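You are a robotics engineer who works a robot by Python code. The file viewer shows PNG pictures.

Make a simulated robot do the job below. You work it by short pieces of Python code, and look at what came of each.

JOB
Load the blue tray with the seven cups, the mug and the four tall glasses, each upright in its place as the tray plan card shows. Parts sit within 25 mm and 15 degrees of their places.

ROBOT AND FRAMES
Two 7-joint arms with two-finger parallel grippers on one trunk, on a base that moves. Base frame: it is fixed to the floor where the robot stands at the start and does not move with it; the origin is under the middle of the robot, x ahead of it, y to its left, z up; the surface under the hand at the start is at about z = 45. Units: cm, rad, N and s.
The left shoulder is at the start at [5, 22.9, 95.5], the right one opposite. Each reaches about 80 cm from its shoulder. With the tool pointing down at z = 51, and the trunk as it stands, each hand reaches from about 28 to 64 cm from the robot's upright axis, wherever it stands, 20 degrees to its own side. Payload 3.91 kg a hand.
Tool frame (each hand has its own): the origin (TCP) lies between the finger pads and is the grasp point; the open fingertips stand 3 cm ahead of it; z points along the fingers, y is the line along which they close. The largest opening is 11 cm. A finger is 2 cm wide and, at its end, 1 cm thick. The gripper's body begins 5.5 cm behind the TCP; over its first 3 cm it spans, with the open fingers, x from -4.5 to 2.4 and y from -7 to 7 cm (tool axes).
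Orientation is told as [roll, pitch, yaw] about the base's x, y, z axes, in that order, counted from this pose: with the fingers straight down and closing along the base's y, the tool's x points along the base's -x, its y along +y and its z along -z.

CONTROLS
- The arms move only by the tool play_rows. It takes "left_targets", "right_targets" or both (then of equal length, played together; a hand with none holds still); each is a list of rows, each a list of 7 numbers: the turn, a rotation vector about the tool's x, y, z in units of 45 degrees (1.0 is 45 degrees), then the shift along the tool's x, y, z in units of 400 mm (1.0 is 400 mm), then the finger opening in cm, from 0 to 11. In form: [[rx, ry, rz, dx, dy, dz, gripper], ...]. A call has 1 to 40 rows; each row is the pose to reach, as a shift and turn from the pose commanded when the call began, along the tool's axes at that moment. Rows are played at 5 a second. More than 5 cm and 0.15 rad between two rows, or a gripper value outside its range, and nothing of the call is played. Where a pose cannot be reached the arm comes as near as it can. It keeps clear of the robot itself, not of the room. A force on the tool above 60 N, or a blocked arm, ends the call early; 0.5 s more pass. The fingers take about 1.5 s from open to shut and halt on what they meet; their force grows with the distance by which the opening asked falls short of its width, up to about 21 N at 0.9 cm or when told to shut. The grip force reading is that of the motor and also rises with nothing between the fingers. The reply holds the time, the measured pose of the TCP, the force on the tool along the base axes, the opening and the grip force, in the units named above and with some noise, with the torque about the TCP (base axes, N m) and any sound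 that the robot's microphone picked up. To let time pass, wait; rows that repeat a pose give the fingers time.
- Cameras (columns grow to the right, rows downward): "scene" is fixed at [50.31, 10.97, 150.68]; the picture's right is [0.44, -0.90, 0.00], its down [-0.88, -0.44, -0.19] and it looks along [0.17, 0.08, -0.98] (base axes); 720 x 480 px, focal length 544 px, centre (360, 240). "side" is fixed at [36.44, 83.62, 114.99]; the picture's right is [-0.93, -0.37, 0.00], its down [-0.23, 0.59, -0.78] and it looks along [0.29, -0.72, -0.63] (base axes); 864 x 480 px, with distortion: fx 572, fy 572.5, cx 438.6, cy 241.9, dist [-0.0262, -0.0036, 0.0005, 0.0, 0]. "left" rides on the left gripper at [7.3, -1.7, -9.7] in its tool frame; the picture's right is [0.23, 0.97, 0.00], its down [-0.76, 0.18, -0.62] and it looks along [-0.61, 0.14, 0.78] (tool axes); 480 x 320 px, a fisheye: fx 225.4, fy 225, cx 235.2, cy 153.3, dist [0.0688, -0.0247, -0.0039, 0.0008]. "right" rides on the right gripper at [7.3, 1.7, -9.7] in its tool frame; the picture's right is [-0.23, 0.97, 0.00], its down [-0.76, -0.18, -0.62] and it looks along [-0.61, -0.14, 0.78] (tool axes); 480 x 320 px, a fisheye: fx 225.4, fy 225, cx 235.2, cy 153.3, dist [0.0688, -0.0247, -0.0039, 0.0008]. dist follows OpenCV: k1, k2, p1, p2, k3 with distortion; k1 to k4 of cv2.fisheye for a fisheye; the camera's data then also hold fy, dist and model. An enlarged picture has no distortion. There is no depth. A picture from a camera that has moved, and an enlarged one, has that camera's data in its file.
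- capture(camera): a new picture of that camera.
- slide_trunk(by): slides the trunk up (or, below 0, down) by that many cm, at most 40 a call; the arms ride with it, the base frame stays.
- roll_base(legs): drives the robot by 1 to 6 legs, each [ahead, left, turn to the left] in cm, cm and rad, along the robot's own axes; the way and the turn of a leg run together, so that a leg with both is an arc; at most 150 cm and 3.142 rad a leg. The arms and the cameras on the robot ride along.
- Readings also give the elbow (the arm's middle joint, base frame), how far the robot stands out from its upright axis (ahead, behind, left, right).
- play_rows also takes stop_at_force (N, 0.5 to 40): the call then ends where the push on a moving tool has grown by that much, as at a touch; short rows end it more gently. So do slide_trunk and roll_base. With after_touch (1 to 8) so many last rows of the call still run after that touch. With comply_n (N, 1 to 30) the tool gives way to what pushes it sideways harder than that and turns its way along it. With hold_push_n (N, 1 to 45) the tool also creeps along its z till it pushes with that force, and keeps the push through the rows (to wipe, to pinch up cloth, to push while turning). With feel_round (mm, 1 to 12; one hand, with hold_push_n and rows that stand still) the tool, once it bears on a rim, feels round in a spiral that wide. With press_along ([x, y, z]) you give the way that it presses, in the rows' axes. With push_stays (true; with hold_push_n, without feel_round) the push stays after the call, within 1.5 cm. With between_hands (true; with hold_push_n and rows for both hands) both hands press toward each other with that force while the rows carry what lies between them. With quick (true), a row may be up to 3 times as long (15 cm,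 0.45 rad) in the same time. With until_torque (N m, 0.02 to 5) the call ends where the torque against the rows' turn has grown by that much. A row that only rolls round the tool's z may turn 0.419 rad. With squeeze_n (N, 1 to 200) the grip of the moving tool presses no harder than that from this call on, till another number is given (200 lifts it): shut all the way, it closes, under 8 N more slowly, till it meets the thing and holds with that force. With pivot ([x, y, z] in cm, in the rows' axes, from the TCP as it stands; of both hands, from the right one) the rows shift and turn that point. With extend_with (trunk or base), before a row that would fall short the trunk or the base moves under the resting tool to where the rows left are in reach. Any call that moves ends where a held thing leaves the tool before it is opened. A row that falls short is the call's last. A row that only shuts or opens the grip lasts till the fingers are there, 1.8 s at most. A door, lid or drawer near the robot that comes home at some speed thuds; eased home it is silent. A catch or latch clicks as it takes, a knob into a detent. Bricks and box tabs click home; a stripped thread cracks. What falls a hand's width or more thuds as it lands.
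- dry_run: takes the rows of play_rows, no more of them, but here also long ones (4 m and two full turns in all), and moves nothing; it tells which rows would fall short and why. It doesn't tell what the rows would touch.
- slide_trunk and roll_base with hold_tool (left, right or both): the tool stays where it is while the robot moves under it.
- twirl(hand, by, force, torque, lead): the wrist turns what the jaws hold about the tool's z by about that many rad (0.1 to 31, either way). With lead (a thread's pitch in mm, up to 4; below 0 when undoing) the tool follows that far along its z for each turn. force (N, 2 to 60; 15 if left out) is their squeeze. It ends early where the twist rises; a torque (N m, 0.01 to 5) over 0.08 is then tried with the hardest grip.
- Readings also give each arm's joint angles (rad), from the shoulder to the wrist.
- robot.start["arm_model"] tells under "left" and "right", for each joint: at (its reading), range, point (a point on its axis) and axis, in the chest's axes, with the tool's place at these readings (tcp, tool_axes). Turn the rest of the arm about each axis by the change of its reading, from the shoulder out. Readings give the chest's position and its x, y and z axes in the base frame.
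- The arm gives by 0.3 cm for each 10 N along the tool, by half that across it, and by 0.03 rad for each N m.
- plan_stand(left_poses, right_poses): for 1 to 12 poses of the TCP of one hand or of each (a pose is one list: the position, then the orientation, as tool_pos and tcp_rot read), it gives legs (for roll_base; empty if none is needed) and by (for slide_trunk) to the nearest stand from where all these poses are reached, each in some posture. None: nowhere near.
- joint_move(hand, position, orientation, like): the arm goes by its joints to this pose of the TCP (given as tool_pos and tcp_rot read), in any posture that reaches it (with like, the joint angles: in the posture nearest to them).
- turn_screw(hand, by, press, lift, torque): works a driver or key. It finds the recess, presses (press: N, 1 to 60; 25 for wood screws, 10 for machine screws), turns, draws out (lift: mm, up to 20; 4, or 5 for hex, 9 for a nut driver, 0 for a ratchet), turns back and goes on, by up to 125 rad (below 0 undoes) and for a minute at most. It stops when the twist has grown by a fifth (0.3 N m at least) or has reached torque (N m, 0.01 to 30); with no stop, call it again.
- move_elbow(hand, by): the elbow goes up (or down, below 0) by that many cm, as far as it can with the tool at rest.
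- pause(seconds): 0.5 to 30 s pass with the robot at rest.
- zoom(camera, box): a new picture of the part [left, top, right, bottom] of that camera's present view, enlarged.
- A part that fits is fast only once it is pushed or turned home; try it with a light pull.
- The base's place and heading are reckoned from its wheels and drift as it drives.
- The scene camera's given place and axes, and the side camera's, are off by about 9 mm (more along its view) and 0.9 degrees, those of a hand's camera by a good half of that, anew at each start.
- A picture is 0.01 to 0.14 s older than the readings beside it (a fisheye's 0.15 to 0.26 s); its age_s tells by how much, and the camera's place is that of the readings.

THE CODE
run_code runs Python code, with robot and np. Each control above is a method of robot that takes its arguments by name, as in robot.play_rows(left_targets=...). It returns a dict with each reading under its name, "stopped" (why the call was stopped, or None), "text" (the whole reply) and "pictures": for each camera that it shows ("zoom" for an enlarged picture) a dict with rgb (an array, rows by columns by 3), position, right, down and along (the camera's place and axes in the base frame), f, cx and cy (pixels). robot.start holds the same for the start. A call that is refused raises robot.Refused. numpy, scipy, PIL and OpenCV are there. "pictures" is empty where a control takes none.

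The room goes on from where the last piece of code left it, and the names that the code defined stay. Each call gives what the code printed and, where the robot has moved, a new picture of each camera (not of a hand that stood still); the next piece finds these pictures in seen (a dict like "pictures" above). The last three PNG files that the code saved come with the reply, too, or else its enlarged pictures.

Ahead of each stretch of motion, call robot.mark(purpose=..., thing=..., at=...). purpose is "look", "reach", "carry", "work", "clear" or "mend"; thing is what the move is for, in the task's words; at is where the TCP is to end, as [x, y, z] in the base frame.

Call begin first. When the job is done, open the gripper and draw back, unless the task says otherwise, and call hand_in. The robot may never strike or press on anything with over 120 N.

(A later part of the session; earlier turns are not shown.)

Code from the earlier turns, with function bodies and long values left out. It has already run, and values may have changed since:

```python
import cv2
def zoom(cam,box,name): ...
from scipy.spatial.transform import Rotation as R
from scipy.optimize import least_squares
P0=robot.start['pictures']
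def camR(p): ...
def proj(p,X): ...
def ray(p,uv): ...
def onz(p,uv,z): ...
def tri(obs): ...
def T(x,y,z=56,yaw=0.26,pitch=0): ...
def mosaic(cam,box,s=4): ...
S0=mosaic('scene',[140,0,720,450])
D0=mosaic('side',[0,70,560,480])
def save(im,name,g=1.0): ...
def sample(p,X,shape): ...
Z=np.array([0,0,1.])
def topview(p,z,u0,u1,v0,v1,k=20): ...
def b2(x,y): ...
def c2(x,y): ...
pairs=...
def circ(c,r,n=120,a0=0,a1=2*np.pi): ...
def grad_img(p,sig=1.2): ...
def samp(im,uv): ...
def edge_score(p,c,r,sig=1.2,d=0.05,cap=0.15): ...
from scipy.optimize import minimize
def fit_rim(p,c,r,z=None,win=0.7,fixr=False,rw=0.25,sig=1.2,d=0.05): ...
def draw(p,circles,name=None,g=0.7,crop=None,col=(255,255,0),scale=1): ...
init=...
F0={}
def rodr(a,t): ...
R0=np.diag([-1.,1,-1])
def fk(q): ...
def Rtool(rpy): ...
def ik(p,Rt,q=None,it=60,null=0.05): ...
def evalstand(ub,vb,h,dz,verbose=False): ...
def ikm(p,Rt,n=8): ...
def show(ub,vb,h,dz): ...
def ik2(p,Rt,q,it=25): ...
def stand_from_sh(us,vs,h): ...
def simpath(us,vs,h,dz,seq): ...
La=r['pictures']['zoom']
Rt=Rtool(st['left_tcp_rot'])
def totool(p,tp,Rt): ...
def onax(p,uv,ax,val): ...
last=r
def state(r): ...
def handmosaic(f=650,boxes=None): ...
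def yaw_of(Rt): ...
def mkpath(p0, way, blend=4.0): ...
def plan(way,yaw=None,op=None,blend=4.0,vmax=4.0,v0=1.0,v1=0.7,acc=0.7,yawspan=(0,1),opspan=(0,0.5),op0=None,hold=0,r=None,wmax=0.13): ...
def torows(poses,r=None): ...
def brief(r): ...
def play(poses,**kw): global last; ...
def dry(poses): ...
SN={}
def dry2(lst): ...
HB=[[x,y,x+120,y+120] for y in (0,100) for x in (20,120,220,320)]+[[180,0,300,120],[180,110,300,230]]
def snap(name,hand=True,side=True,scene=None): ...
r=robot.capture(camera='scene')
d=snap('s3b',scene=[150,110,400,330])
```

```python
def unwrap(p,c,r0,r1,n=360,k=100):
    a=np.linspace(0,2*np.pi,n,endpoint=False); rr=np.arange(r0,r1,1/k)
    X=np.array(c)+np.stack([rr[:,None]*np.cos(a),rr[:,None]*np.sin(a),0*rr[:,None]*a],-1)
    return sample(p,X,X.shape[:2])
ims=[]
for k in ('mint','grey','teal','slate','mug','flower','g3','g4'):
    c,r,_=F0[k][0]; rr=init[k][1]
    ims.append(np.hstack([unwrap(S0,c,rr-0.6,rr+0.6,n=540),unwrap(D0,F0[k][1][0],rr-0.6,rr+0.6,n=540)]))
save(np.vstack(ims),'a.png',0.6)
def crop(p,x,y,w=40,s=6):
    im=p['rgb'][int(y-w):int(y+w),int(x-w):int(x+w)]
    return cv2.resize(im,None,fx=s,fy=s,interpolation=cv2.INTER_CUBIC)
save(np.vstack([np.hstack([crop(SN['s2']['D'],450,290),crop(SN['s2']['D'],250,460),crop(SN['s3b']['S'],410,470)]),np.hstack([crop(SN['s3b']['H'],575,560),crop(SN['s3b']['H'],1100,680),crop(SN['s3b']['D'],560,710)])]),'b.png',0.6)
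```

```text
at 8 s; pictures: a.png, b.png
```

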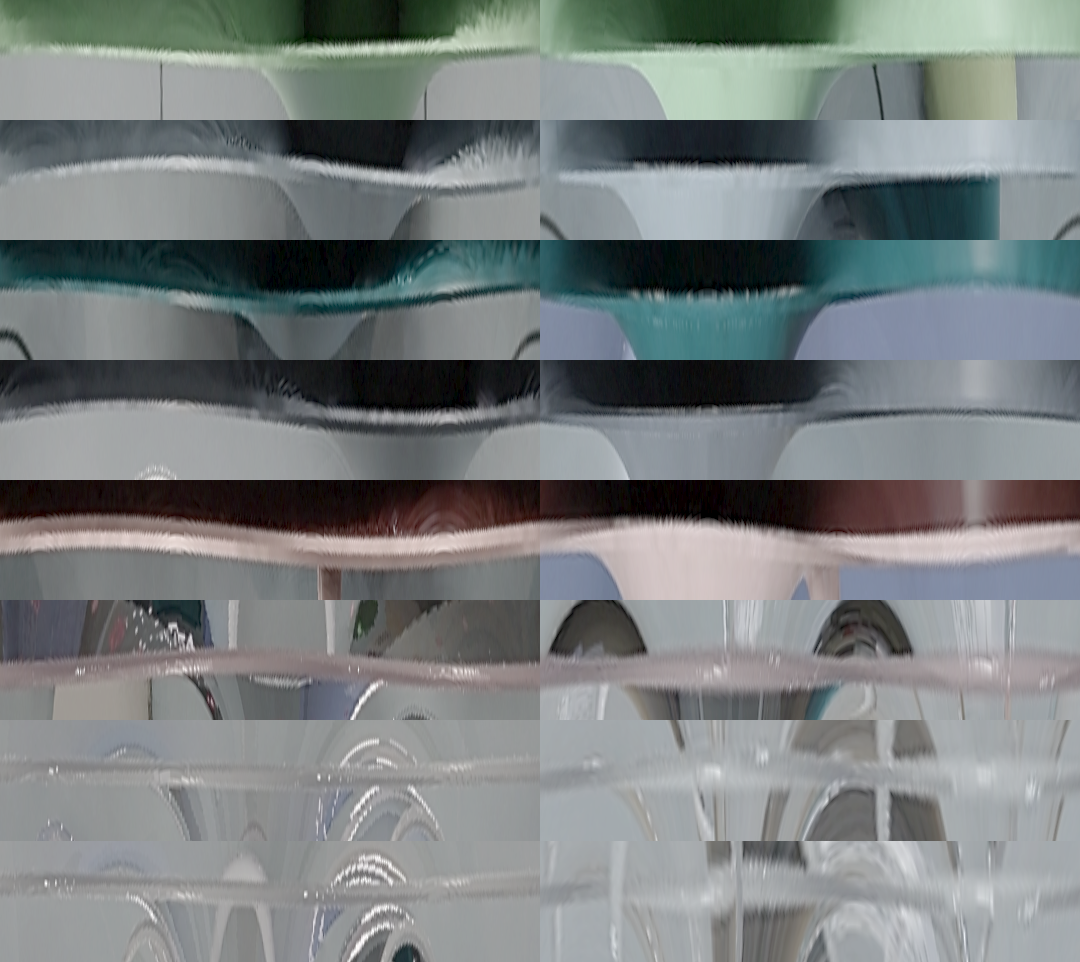

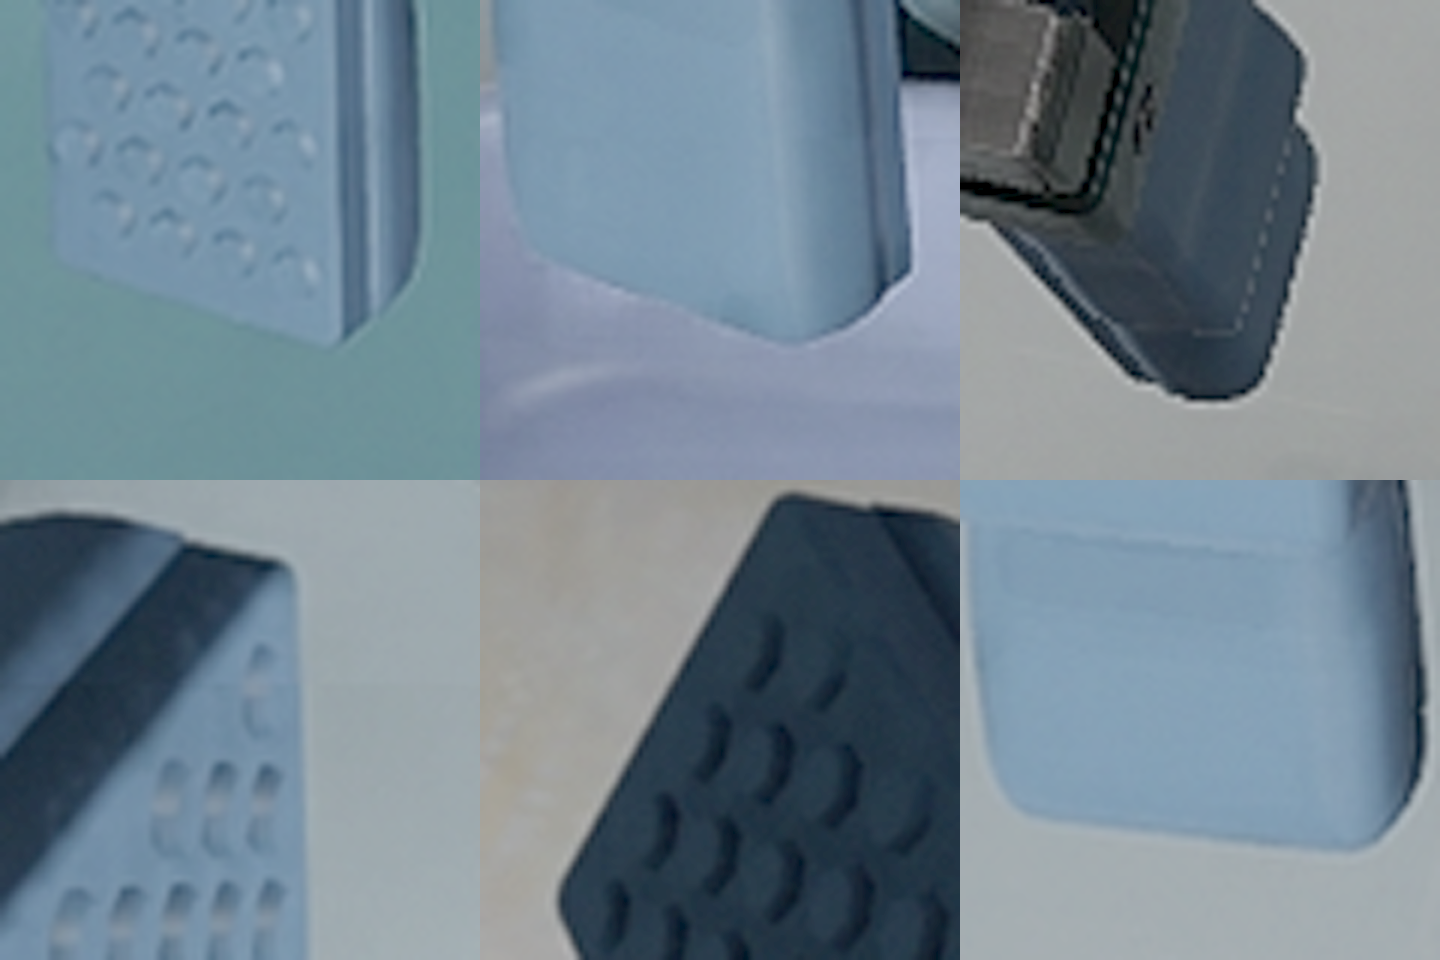

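```python
CUPS=['mint','olive','black','teal','grey','navy','slate']
RAD={k:(3.40,3.56) for k in CUPS}; RAD.update(mug=(3.96,4.26),flower=(3.78,4.0),meas=(2.84,3.02),g3=(2.77,2.95),g4=(3.07,3.25))
def base(k): return k.split('_')[0]
CAL={'scene':np.zeros(6),'side':np.zeros(6),'left':np.zeros(6)}
MP=np.array([7.3,-1.7,-9.7]); MR=camR(La)@Rt if False else None
_st=robot.start; _Rt=Rtool(_st['left_tcp_rot']); MR=camR(La)@_Rt; MP=_Rt.T@(La['position']-np.array(_st['left_tool_pos']))
def corr(p,cal=None,r=None,dn=None):
    cal=CAL if cal is None else cal
    q={k:v for k,v in p.items()}; c=cal[p['cam']]
    if p['cam']=='left':
        tp,Rt=state(r)
        if dn is not None: tp=tp+dn[:3]; Rt=R.from_rotvec(dn[3:]).as_matrix()@Rt
        Rc=R.from_rotvec(c[3:]).as_matrix()@MR@Rt.T; pos=tp+Rt@(MP+c[:3])
    else:
        Rc=R.from_rotvec(c[3:]).as_matrix()@camR(P0[p['cam']]); pos=np.array(P0[p['cam']]['position'])+c[:3]
    q['position']=pos; q['right'],q['down'],q['along']=Rc
    return q
def band_score(p,c,rad,d=0.04,cap=0.12,n=90,sig=1.0,mask=None,scale=1.0):
    im=grad_img(p,sig); s=0
    a=np.linspace(0,2*np.pi,n,endpoint=False); e=np.stack([np.cos(a),np.sin(a),0*a],1)
    rr=np.array([rad[0]-d,rad[0]+d,rad[1]-d,rad[1]+d])*scale
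    uv=proj(p,(np.array(c)+rr[:,None,None]*e).reshape(-1,3))
    v=samp(im,uv).reshape(4,n,3)
    g1=np.linalg.norm(v[0]-v[1],axis=1); g2=np.linalg.norm(v[2]-v[3],axis=1)
    h,w=im.shape[:2]; u=uv.reshape(4,n,2)[1]
    ok=(u[:,0]>5)&(u[:,0]<w-5)&(u[:,1]>5)&(u[:,1]<h-5)
    return ((np.tanh(g1/cap)+np.tanh(g2/cap))*ok).mean()/2
def fit_band(p,c,rad,win=0.6,zwin=0.0,swin=0.0,st=0.08):
    c=np.array(c,float); grad_img(p,1.0); grad_img(p,2.0)
    o=np.array(p['position']); dz=(c-o)/(c-o)[2]
    cand=[]
    for t in (np.arange(-zwin,zwin+1e-6,0.2) if zwin else [0]):
      for dx in np.arange(-win,win+1e-6,st):
        for dy in np.arange(-win,win+1e-6,st):
            cand.append((band_score(p,c+[dx,dy,0]+t*dz,rad,d=0.06,n=48,sig=2.0),dx,dy,t))
    cand.sort(reverse=True); out=[]
    for s,dx,dy,t in cand[:6]:
        def f(x): return -band_score(p,c+[x[0],x[1],0]+(x[2]*dz if zwin else 0),rad,scale=1+(x[2]*0.1 if swin else 0))
        x0=np.array([dx,dy,t])
        r_=minimize(f,x0,method='Nelder-Mead',options=dict(initial_simplex=np.vstack([x0,x0+0.05*np.eye(3)]),xatol=2e-3,fatol=1e-5))
        x=r_.x; out.append((-r_.fun,c+[x[0],x[1],0]+(x[2]*dz if zwin else 0),1+(x[2]*0.1 if swin else 0)))
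    out.sort(key=lambda t:-t[0]); return out[0][1],out[0][2],out[0][0]
for p in (S0,D0): grad_img(p,1.0); grad_img(p,2.0)
RIMOBS=[]  # (pic, snapname, obj, uv points on mid circle, sigma px)
def addrim(p,sn,k,c,sc,sig):
    pc=corr(p,r=SN[sn]['r'] if sn else None)
    uv=proj(pc,circ(c,np.mean(RAD[base(k)])*sc,8))
    RIMOBS.append(({a:b for a,b in p.items() if not a.startswith('_g') and a!='rgb'},sn,k,uv,sig))
ims=[]
for k in init:
    a=fit_band(S0,F0[k][0][0],RAD[k],win=0.32,swin=1); b=fit_band(D0,F0[k][1][0],RAD[k],win=0.4,swin=1)
    print(k,a,b); F0[k]=(a,b); rr=np.mean(RAD[k])
    ims.append(np.hstack([unwrap(S0,a[0],rr-0.4,rr+0.4,n=540),unwrap(D0,b[0],rr-0.4,rr+0.4,n=540)]))
save(np.vstack(ims),'a.png',0.6)
```

```text
mint (array([73.51 , 44.557, 54.69 ]), np.float64(0.9871489447629953), np.float64(0.7792863845825195)) (array([74.517, 44.643, 54.69 ]), np.float64(0.9980623701107206), np.float64(0.67500239610672))
olive (array([81.054, 33.582, 54.62 ]), np.float64(1.0033146038426242), np.float64(0.7739795446395874)) (array([81.998, 33.616, 54.62 ]), np.float64(0.9964358987901966), np.float64(0.6605727672576904))
black (array([78.877, 23.488, 54.45 ]), np.float64(1.0072630698131155), np.float64(0.8108430504798889)) (array([79.869, 23.356, 54.45 ]), np.float64(0.9997638717416614), np.float64(0.6729038953781128))
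teal (array([68.831, 19.108, 54.42 ]), np.float64(1.0092728525657308), np.float64(0.841996431350708)) (array([69.788, 18.9  , 54.42 ]), np.float64(1.001284909845103), np.float64(0.6607145667076111))
grey (array([65.518, 29.852, 54.63 ]), np.float64(0.9860905678122013), np.float64(0.7928169369697571)) (array([66.387, 29.819, 54.63 ]), np.float64(0.993362566800285), np.float64(0.7423717975616455))
navy (array([58.786, 42.023, 54.63 ]), np.float64(1.009350241426588), np.float64(0.8888537287712097)) (array([59.657, 42.167, 54.63 ]), np.float64(1.0046478801869287), np.float64(0.7025918960571289))
slate (array([48.157, 42.675, 54.64 ]), np.float64(0.9862304827300789), np.float64(0.8586927652359009)) (array([48.946, 42.645, 54.64 ]), np.float64(0.9955035809704724), np.float64(0.7920789122581482))
mug (array([58.505, 16.348, 54.87 ]), np.float64(1.007172203701537), np.float64(0.9487159848213196)) (array([59.319, 16.451, 54.87 ]), np.float64(1.0065409573399131), np.float64(0.7902424335479736))
flower (array([86.904, 15.58 , 57.51 ]), np.float64(0.9840219643443988), np.float64(0.5970119833946228)) (array([87.896, 15.582, 57.51 ]), np.float64(0.9897112765668356), np.float64(0.5300217866897583))
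meas (array([89.188,  8.835, 57.47 ]), np.float64(0.9775368625404254), np.float64(0.3152598440647125)) (array([90.304,  8.42 , 57.47 ]), np.float64(0.9946417247160949), np.float64(0.30645179748535156))
g3 (array([91.11 ,  2.673, 57.87 ]), np.float64(0.9972211772148116), np.float64(0.3500511646270752)) (array([91.955,  2.57 , 57.87 ]), np.float64(1.016175223566752), np.float64(0.34354686737060547))
g4 (array([92.46 , -3.815, 56.6  ]), np.float64(1.001208096497259), np.float64(0.3674872815608978)) (array([93.262, -3.474, 56.6  ]), np.float64(1.0064298416939257), np.float64(0.33362412452697754))
at 8 s; pictures: a.png
```

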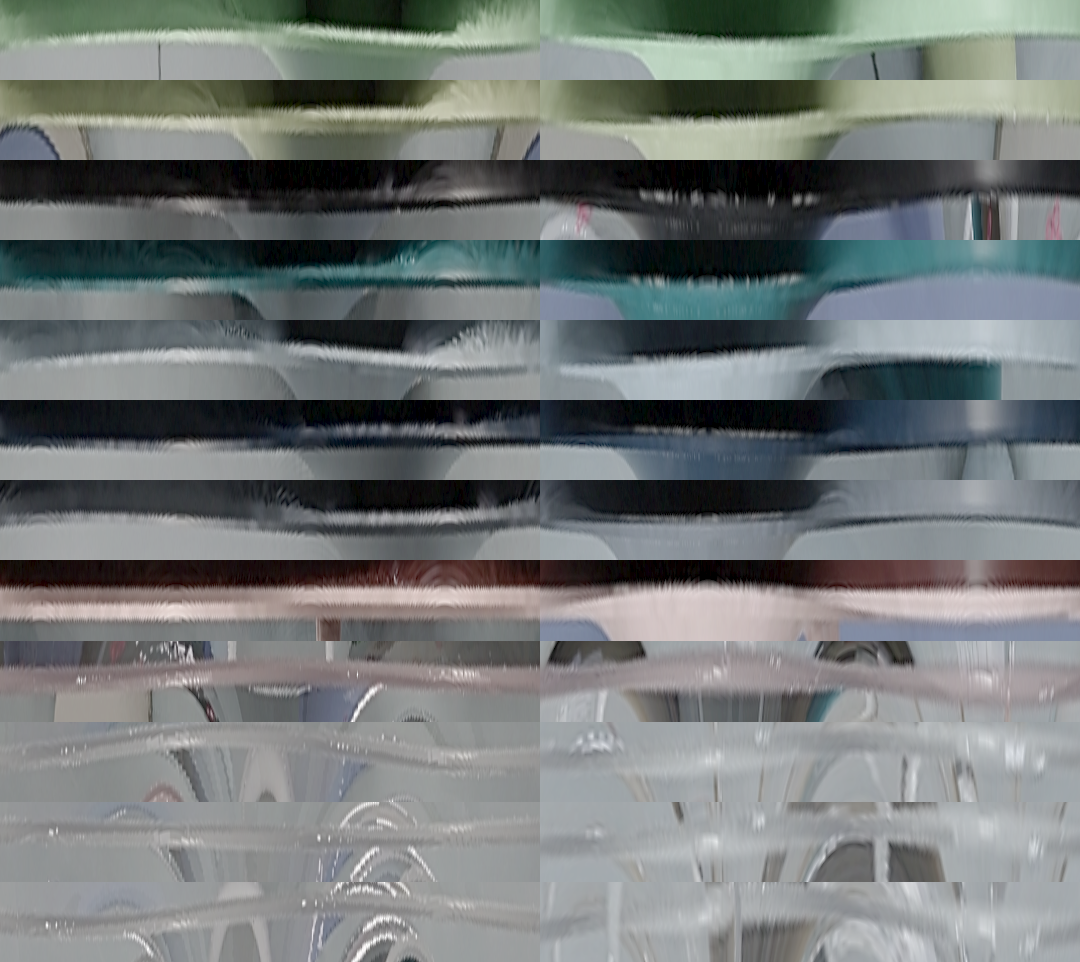

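```python
def coh(p,c,rm,hw=0.3,n=120,cap=0.04,sig=1.0,arc=None,prof=False):
    im=grad_img(p,sig); rr=np.arange(rm-hw,rm+hw+1e-6,0.025)
    a=np.linspace(0,2*np.pi,n,endpoint=False) if arc is None else np.linspace(arc[0],arc[1],n)
    e=np.stack([np.cos(a),np.sin(a),0*a],1)
    uv=proj(p,(np.array(c)+rr[:,None,None]*e).reshape(-1,3))
    v=samp(im,uv).reshape(len(rr),n,3)
    g=np.tanh(np.linalg.norm(v[2:]-v[:-2],axis=2)/cap)
    m=g.mean(1); w=np.hanning(len(m)+6)[3:-3]**0.3
    if prof: return rr[1:-1],m
    return ((m-m.mean())**2*w).sum()
def refine(p,c,rm,cap=0.06,arc=None,win=0.15,hw=0.35):
    c=np.array(c,float); best=[]
    for dx in np.arange(-win,win+1e-6,0.05):
        for dy in np.arange(-win,win+1e-6,0.05):
            best.append((coh(p,c+[dx,dy,0],rm,hw,cap=cap,arc=arc),dx,dy))
    best.sort(reverse=True); x0=np.array(best[0][1:])
    o=minimize(lambda x:-coh(p,c+[x[0],x[1],0],rm,hw,cap=cap,arc=arc),x0,method='Nelder-Mead',options=dict(initial_simplex=np.vstack([x0,x0+0.03*np.eye(2)]),xatol=2e-3,fatol=1e-6))
    return c+[o.x[0],o.x[1],0]
ims=[]; F1={}
for k in init:
    rr=np.mean(RAD[k]); cap=0.04 if k in('meas','g3','g4') else 0.08
    a=refine(S0,F0[k][0][0],rr,cap,win=0.25); b=refine(D0,F0[k][1][0],rr,cap,win=0.25); F1[k]=(a,b)
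    print(k,a,b)
    ims.append(np.hstack([unwrap(S0,a,rr-0.4,rr+0.4,n=540),unwrap(D0,b,rr-0.4,rr+0.4,n=540)]))
save(np.vstack(ims),'a.png',0.6)
```

```text
mint [73.581 44.543 54.69 ] [74.481 44.652 54.69 ]
olive [81.09  33.597 54.62 ] [82.014 33.644 54.62 ]
black [78.846 23.457 54.45 ] [79.851 23.315 54.45 ]
teal [68.841 19.119 54.42 ] [69.788 18.908 54.42 ]
grey [65.601 29.827 54.63 ] [66.438 29.817 54.63 ]
navy [58.781 42.017 54.63 ] [59.683 42.073 54.63 ]
slate [48.135 42.585 54.64 ] [48.967 42.644 54.64 ]
mug [58.509 16.36  54.87 ] [59.323 16.43  54.87 ]
flower [86.896 15.592 57.51 ] [87.911 15.564 57.51 ]
meas [89.33   8.767 57.47 ] [90.357  8.528 57.47 ]
g3 [91.103  2.671 57.87 ] [91.999  2.688 57.87 ]
g4 [92.545 -3.703 56.6  ] [93.257 -3.36  56.6  ]
at 8 s; pictures: a.png
```

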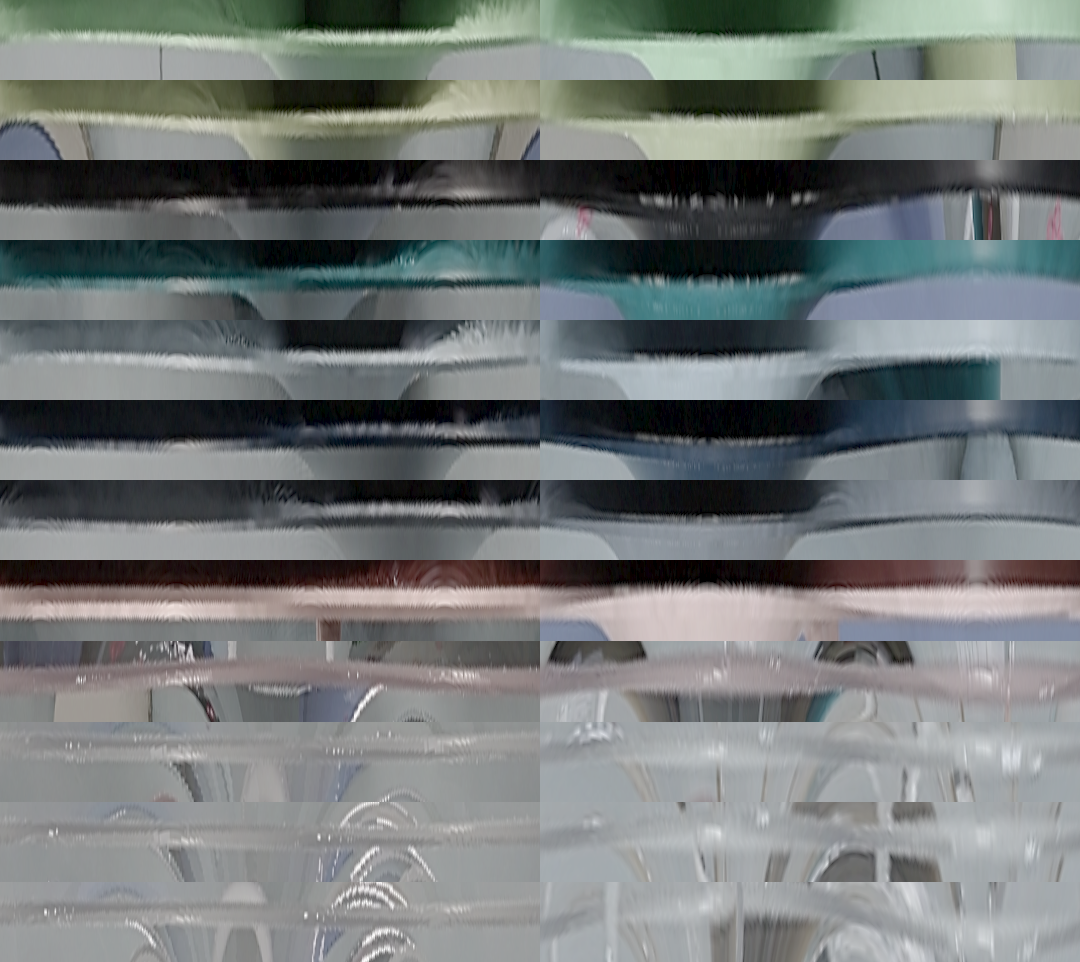

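```python
def lite(p): return {a:b for a,b in p.items() if not a.startswith('_g') and a!='rgb'}
# observations: centre rays (fixed cams), rim edge points (hand cam), world points, tool points
CEN=[]; EDGE=[]; WP=[]; TP=[]
for k,(a,b) in F1.items():
    kk='navy_0' if k=='navy' else k
    gl=k in('meas','g3','g4','flower')
    CEN.append((lite(S0),kk,proj(S0,a)[0],0.03)); CEN.append((lite(D0),kk,proj(D0,b)[0],0.12 if gl else 0.06))
S3=SN['s3b']['S']; D3=SN['s3b']['D']
c=onz(S3,(418,592),54.63)[0]; a=refine(S3,c,3.48,0.08,win=0.3); c=onz(D3,(776,483),54.63)[0]; b=refine(D3,c,3.48,0.08,win=0.3); print(a,b)
CEN.append((lite(S3),'navy',proj(S3,a)[0],0.03)); CEN.append((lite(D3),'navy',proj(D3,b)[0],0.06))
def E(sn,k,uvs,s=0.05): EDGE.append((lite(SN[sn]['H']),sn,k,np.array(uvs,float),s))
E('s2','teal',[(1200,251),(1292,345),(1130,519),(1038,425)]); E('s2','grey',[(1441,372),(1510,435),(1690,119)])
E('s2','olive',[(1491,710),(1440,671),(1301,775)]); E('s2','black',[(1205,606),(1275,660)]); E('s2','flower',[(950,807),(862,870),(1048,868)],0.1); E('s2','mug',[(1165,110),(1335,5)],0.08)
E('s3b','navy',[(630,156),(484,310),(687,536),(826,385)]); E('s3b','slate',[(1090,309),(938,175),(1362,5)]); E('s3b','grey',[(128,515),(215,447)]); E('s3b','mint',[(735,848)])
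E('s1','g4',[(1349,680),(1390,716),(1445,613),(1488,645)],0.12); E('s1','g3',[(1525,622),(1572,661),(1638,547),(1679,578)],0.12)
H2,H3=SN['s2']['H'],SN['s3b']['H']
WP+=[(lite(H3),'s3b','ck1',(920,758)),(lite(S3),None,'ck1',(284,209)),(lite(D3),None,'ck1',(159,938)),(lite(H3),'s3b','ck2',(921,815)),(lite(S3),None,'ck2',(279,129)),(lite(D3),None,'ck2',(26,960)),(lite(H2),'s2','ck3',(1213,515)),(lite(S3),None,'ck3',(757,332)),(lite(D3),None,'ck3',(403,395))]
for i,(a,b) in enumerate(pairs): WP+=[(lite(S0),None,'cd%d'%i,a),(lite(D0),None,'cd%d'%i,b)]
TP+=[(lite(H3),'s3b',(1,-1),(584,533.3)),(lite(H3),'s3b',(1,1),(1110.1,641.3)),(lite(H3),'s3b',(-1,1),(1072.3,710.1)),(lite(H3),'s3b',(-1,-1),(586,620))]
D2=SN['s2']['D']
TP+=[(lite(D2),'s2',(1,-1),(466,307.8)),(lite(D2),'s2',(-1,-1),(418.8,293.3)),(lite(D2),'s2',(1,1),(281.6,465)),(lite(S3),'s3b',(1,-1),(398.8,493.3))]
OBJ={k:np.array(v[0],float) for k,v in init.items()}; OBJ['navy_0']=OBJ['navy'].copy(); OBJ['navy']=np.array([55.5,35.3,54.6])
WPT={}
for nm in set(w[2] for w in WP): WPT[nm]=tri([(w[0],w[3]) for w in WP if w[2]==nm and w[1] is None])[0]
PAD=np.array([1.0,0.0,3.0]); DN={}; KNOWN=[]
def ba(verbose=True):
    global PAD
    ok=sorted(OBJ); wk=sorted(WPT); sk=sorted(set([e[1] for e in EDGE]+[t[1] for t in TP]+[w[1] for w in WP if w[1]]))
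    def unpack(x):
        cal={'scene':x[0:6],'side':x[6:12],'left':x[12:18]}; pad=x[18:21]; i=21
        ob={k:x[i+3*j:i+3*j+3] for j,k in enumerate(ok)}; i+=3*len(ok)
        wp={k:x[i+3*j:i+3*j+3] for j,k in enumerate(wk)}; i+=3*len(wk)
        dn={k:x[i+6*j:i+6*j+6] for j,k in enumerate(sk)}
        return cal,pad,ob,wp,dn
    def res(x,named=False):
        cal,pad,ob,wp,dn=unpack(x); out=[]
        def C(p,sn): return corr(p,cal,SN[sn]['r'] if sn else None,dn.get(sn))
        def rp(pc,X,uv): return (proj(pc,X)[0]-uv)/pc['f']*((X-pc['position'])@pc['along'])
        for p,k,uv,s in CEN: out.append(('cen '+p['cam']+' '+k,rp(C(p,None),ob[k],uv),s))
        for p,sn,k,uv,s in EDGE:
            X=onz(C(p,sn),uv,ob[k][2]); out.append(('edge '+sn+' '+k,np.linalg.norm(X-ob[k],axis=1)-RAD[base(k)][1],s))
        for p,sn,k,uv in WP: out.append(('wp '+p['cam']+' '+k,rp(C(p,sn),wp[k],np.array(uv)),0.07))
        for p,sn,sg,uv in TP:
            tp,Rt=state(SN[sn]['r']); tp=tp+dn[sn][:3]; Rt=R.from_rotvec(dn[sn][3:]).as_matrix()@Rt
            X=tp+Rt@np.array([sg[0]*pad[0],sg[1]*(SN[sn]['r']['left_opening']/2+pad[1]),pad[2]])
            out.append(('tp '+p['cam']+' '+sn,rp(C(p,sn),X,np.array(uv)),0.03 if p['cam']=='left' else 0.05))
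        for k,X,s in KNOWN: out.append(('known '+k,(ob[k]-X)[:2],s))
        zc=np.mean([ob[k][2] for k in ok if base(k) in CUPS and not k.endswith('_t')])
        out.append(('zcup',np.array([ob[k][2]-zc for k in ok if base(k) in CUPS and not k.endswith('_t')]),0.02))
        zt=[ob[k][2] for k in ok if base(k) in CUPS and k.endswith('_t')]
        if zt: out.append(('zt',np.array(zt)-np.mean(zt),0.02)); out.append(('zt0',np.array([np.mean(zt)-zc-0.3]),0.2))
        out.append(('ztab',np.array([wp['ck1'][2]-wp['ck2'][2],wp['ck1'][2]-wp['ck3'][2]]),0.02))
        out.append(('pad',pad-[1,0,3],np.array([0.05,0.06,0.05])))
        for k in ('scene','side'): out.append((k,cal[k],np.array([1.5]*3+[0.02]*3)))
        out.append(('left',cal['left'],np.array([0.5]*3+[0.008]*3)))
        for k in sk: out.append(('dn '+k,dn[k],np.array([0.05]*3+[0.0015]*3)))
        if named: return out
        return np.concatenate([a/s for n,a,s in out])
    x0=np.r_[CAL['scene'],CAL['side'],CAL['left'],PAD,np.concatenate([OBJ[k] for k in ok]),np.concatenate([WPT[k] for k in wk]),np.concatenate([DN.get(k,np.zeros(6)) for k in sk])]
    o=least_squares(res,x0,loss='soft_l1',f_scale=2.0,max_nfev=25,x_scale='jac')
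    cal,pad,ob,wp,dn=unpack(o.x); CAL.update(cal); OBJ.update(ob); WPT.update(wp); DN.update(dn); PAD=pad
    print('cost',o.cost,len(o.fun),len(x0)); print(CAL,PAD)
    if verbose:
        for n,a,s in res(o.x,True):
            if np.abs(a/s).max()>1.5 or n.startswith('dn'): print(n,a)
ba()
for k,v in OBJ.items(): print(k,v)
print({k:v for k,v in WPT.items() if k.startswith('ck')})
```

```text
[55.635 34.762 54.63 ] [56.497 34.806 54.63 ]
cost 253.8186343395889 202 111
{'scene': array([ 0.689,  0.124,  0.263,  0.003, -0.003,  0.005]), 'side': array([-0.466, -0.361, -0.656, -0.01 ,  0.002,  0.003]), 'left': array([-0.24 ,  0.046,  0.409, -0.004, -0.008, -0.009])} [0.989 0.123 2.996]
cen scene grey [0.017 0.049]
cen scene navy [-0.089 -0.14 ]
cen side navy [-0.098  0.077]
edge s2 grey [-0.006 -0.081 -0.032]
edge s3b navy [-1.042 -1.439  1.566  1.465]
edge s3b slate [-0.084  0.045 -0.01 ]
edge s3b grey [0.096 0.033]
edge s3b mint [0.111]
wp side ck3 [-0.242  0.014]
tp scene s3b [0.11  0.022]
pad [-0.011  0.123 -0.004]
dn s1 [-0.014  0.02   0.004  0.     0.     0.001]
dn s2 [ 0.027 -0.036 -0.138 -0.     0.    -0.001]
dn s3b [-0.013  0.015  0.122  0.    -0.     0.001]
mint [73.929 44.222 55.137]
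olive [81.445 33.348 55.148]
black [79.255 23.224 55.156]
teal [69.316 18.862 55.151]
grey [66.03  29.497 55.159]
navy [56.203 34.56  55.145]
slate [48.616 42.158 55.145]
mug [59.062 16.092 55.423]
flower [87.297 15.456 58.189]
meas [89.665  8.67  58.365]
g3 [91.547  2.601 58.573]
g4 [93.109 -3.78  57.096]
navy_0 [59.228 41.649 55.146]
{'ck3': array([75.857, 27.812, 45.121]), 'ck1': array([70.893, 52.34 , 45.118]), 'ck2': array([74.518, 54.635, 45.116])}
at 8 s; pictures: none, as the robot has not moved
```

```python
last=robot.pause(seconds=0.6); brief(last)
d=snap('s3c',scene=[200,200,300,300]); save(d['H']['rgb'],'a.png',0.6); save(d['S']['rgb'],'b.png',0.6)
Sc=corr(d['S']); c=refine(Sc,OBJ['navy'],3.48,0.08,win=0.3); print(c)
Hc=corr(d['H'],r=d['r']); draw(Hc,[(OBJ[k],3.56) for k in ('navy','slate','grey','mint','teal')],'a.png',0.6)
```

```text
t 8.8 stop None pos [59.01, 41.93, 61.18] rot [0.004, 0.005, 0.249] F [-0.1, 0.7, -0.5] open 11.0 grip 0.0 
 q [0.887, 2.183, -2.068, 1.651, 2.159, -0.559, -0.044] chest [18.78, -7.96, 95.52]
[56.112 34.42  55.145]
at 9 s; pictures: scene, side, b.png, a.png
```

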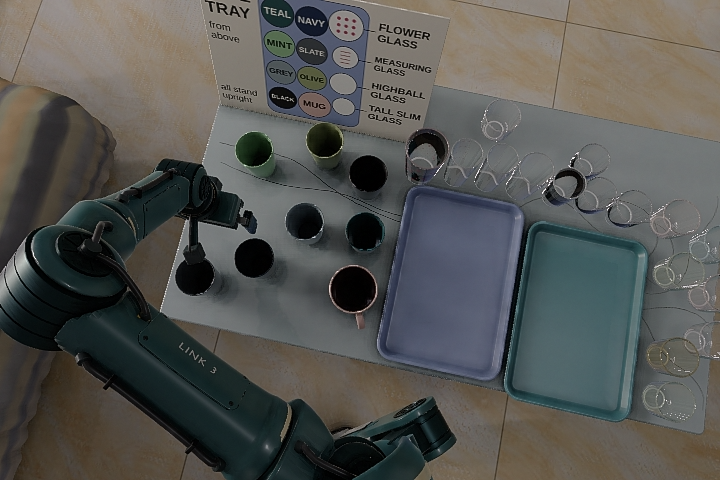

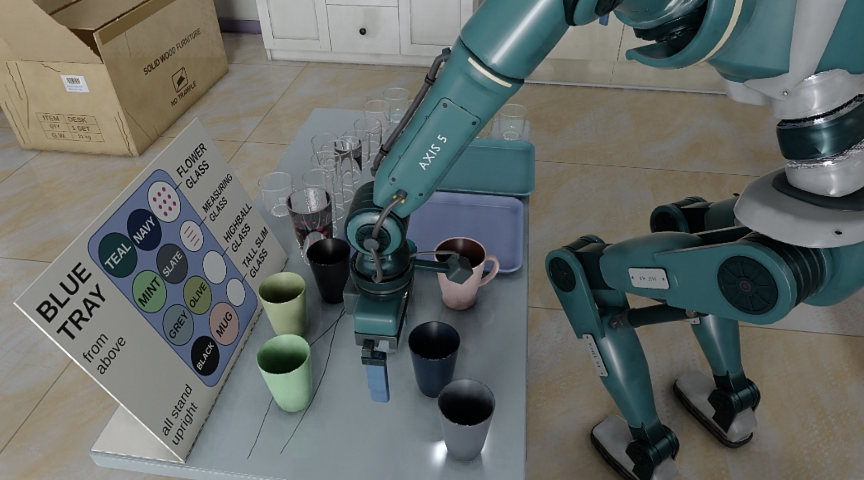

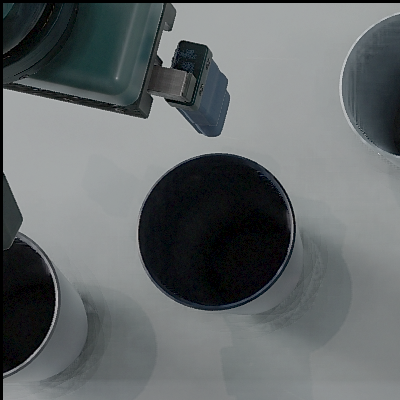

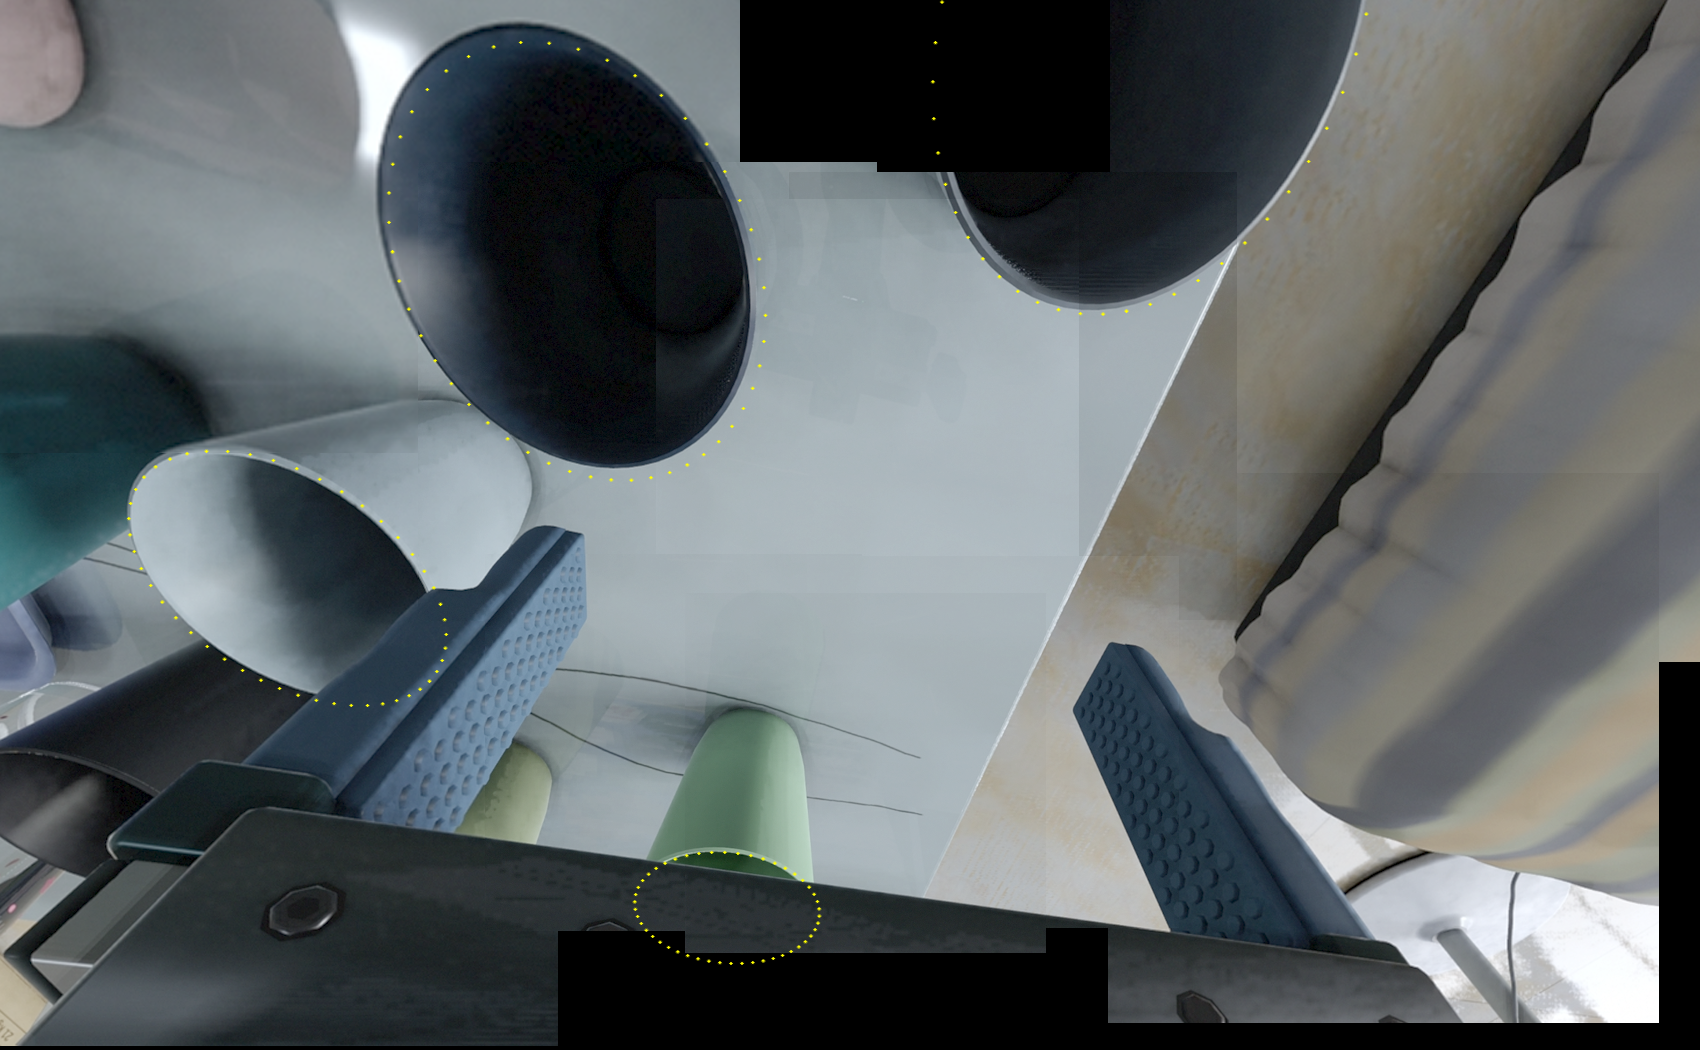

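```python
EDGE[:]=[e for e in EDGE if not (e[1]=='s3b' and e[2]=='navy')]
E('s3c','navy',[(520,22),(377,195),(615,468),(756,300)]); E('s3c','slate',[(1090,309),(938,175),(1362,5)]); E('s3c','grey',[(128,515),(215,447)]); E('s3c','mint',[(735,848)])
WP[:]=[w for w in WP if not (w[2]=='ck3' and w[0]['cam']=='side')]
ba()
for k,v in OBJ.items(): print(k,v)
print({k:v for k,v in WPT.items() if k.startswith('ck')})
# commanded chain
cp,_=state(SN['s1']['r']); cR=Rtool([0,0,-0.684])
for r0,(tp_,ty),r1 in ((SN['s1']['r'],((72.5,10,66.5),-0.15),SN['s2']['r']),(SN['s2']['r'],((59.3,42.1,61),0.25),SN['s3c']['r'])):
    p0,Rt0=state(r0); cp=cp+cR@(Rt0.T@(np.array(tp_)-p0)); cR=cR@(Rt0.T@Rtool([0,0,ty]))
    print(cp,R.from_matrix(cR@R0).as_euler('xyz'),r1['left_tool_pos'],r1['left_tcp_rot'])
```

```text
cost 25.765638712280307 212 117
{'scene': array([ 0.434, -0.022,  0.141, -0.   , -0.003,  0.007]), 'side': array([-0.476, -0.504, -0.453, -0.008,  0.002,  0.006]), 'left': array([-0.21 ,  0.084,  0.428, -0.002, -0.006, -0.008])} [0.993 0.124 2.996]
edge s2 grey [-0.006 -0.082 -0.037]
edge s2 flower [-0.018 -0.154 -0.008]
edge s3b mint [0.08]
pad [-0.007  0.124 -0.004]
dn s1 [-0.008  0.018  0.009  0.    -0.     0.001]
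dn s2 [ 0.015 -0.065 -0.128 -0.     0.    -0.001]
dn s3b [-0.014  0.031  0.027 -0.    -0.     0.001]
dn s3c [ 0.006  0.008  0.048  0.    -0.     0.   ]
mint [73.886 44.16  55.107]
olive [81.435 33.302 55.12 ]
black [79.257 23.177 55.129]
teal [69.321 18.799 55.126]
grey [66.033 29.438 55.128]
navy [56.099 34.313 55.119]
slate [48.596 42.044 55.119]
mug [59.068 16.004 55.43 ]
flower [87.303 15.424 58.191]
meas [89.703  8.639 58.315]
g3 [91.611  2.567 58.489]
g4 [93.189 -3.814 57.017]
navy_0 [59.193 41.545 55.12 ]
{'ck3': array([75.962, 27.82 , 45.051]), 'ck1': array([70.876, 52.291, 45.051]), 'ck2': array([74.502, 54.594, 45.052])}
[72.523  9.996 66.492] [-0.     0.001 -0.151] [72.76, 10.13, 66.51] [-0.004, -0.003, -0.152]
[59.01  41.976 61.169] [0.005 0.003 0.251] [59.01, 41.93, 61.18] [0.004, 0.005, 0.249]
at 9 s; pictures: none, as the robot has not moved
```

```python
CMD=[cp.copy(),cR.copy()]
S0c,D0c=corr(S0),corr(D0); H2c=corr(SN['s2']['H'],r=SN['s2']['r'],dn=DN['s2']); H1c=corr(SN['s1']['H'],r=SN['s1']['r'],dn=DN['s1'])
ang=np.radians(14.6); U=np.array([np.cos(ang),np.sin(ang),0]); V=np.array([-np.sin(ang),np.cos(ang),0])
def grid(im,u0,u1,v0,v1,k):
    im=(255*(im/255.)**0.7).astype(np.uint8).copy()
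    for u in range(int(np.ceil(u0)),int(u1)+1):
        y=int(round((u1-u)*k)); cv2.line(im,(0,y),(12 if u%5 else 25,y),(255,255,0),1)
        if u%5==0: cv2.putText(im,str(u),(27,y+4),0,0.4,(255,255,0),1)
    for v in range(int(np.ceil(v0)),int(v1)+1):
        x=int(round((v1-v)*k)); cv2.line(im,(x,0),(x,12 if v%5 else 25),(255,255,0),1)
        if v%5==0: cv2.putText(im,str(v),(x-10,38),0,0.4,(255,255,0),1)
    return im
bx=(48,88,-32,-2)
for z,nm in ((47.2,'a.png'),(45.4,'b.png')):
    save(np.hstack([grid(topview(p,z,*bx,20),*bx,20) for p in (S0c,D0c,H2c)]),nm)
# side elevations of cups in the side camera
def elev(p,c,k=40,hw=6,z0=44,z1=60):
    d=np.array(c)-p['position']; d[2]=0; d/=np.linalg.norm(d); t=np.array([d[1],-d[0],0])
    zz,ss=np.meshgrid(np.arange(z1,z0,-1/k),np.arange(-hw,hw,1/k),indexing='ij')
    X=np.array([c[0],c[1],0])+ss[...,None]*t+zz[...,None]*Z
    return sample(p,X,zz.shape)
save(np.hstack([elev(D0c,OBJ[k],z0=41,hw=5) for k in ('navy_0','mug','flower','g4')]),'c.png',0.7)
```

```text
at 9 s; pictures: a.png, b.png, c.png
```

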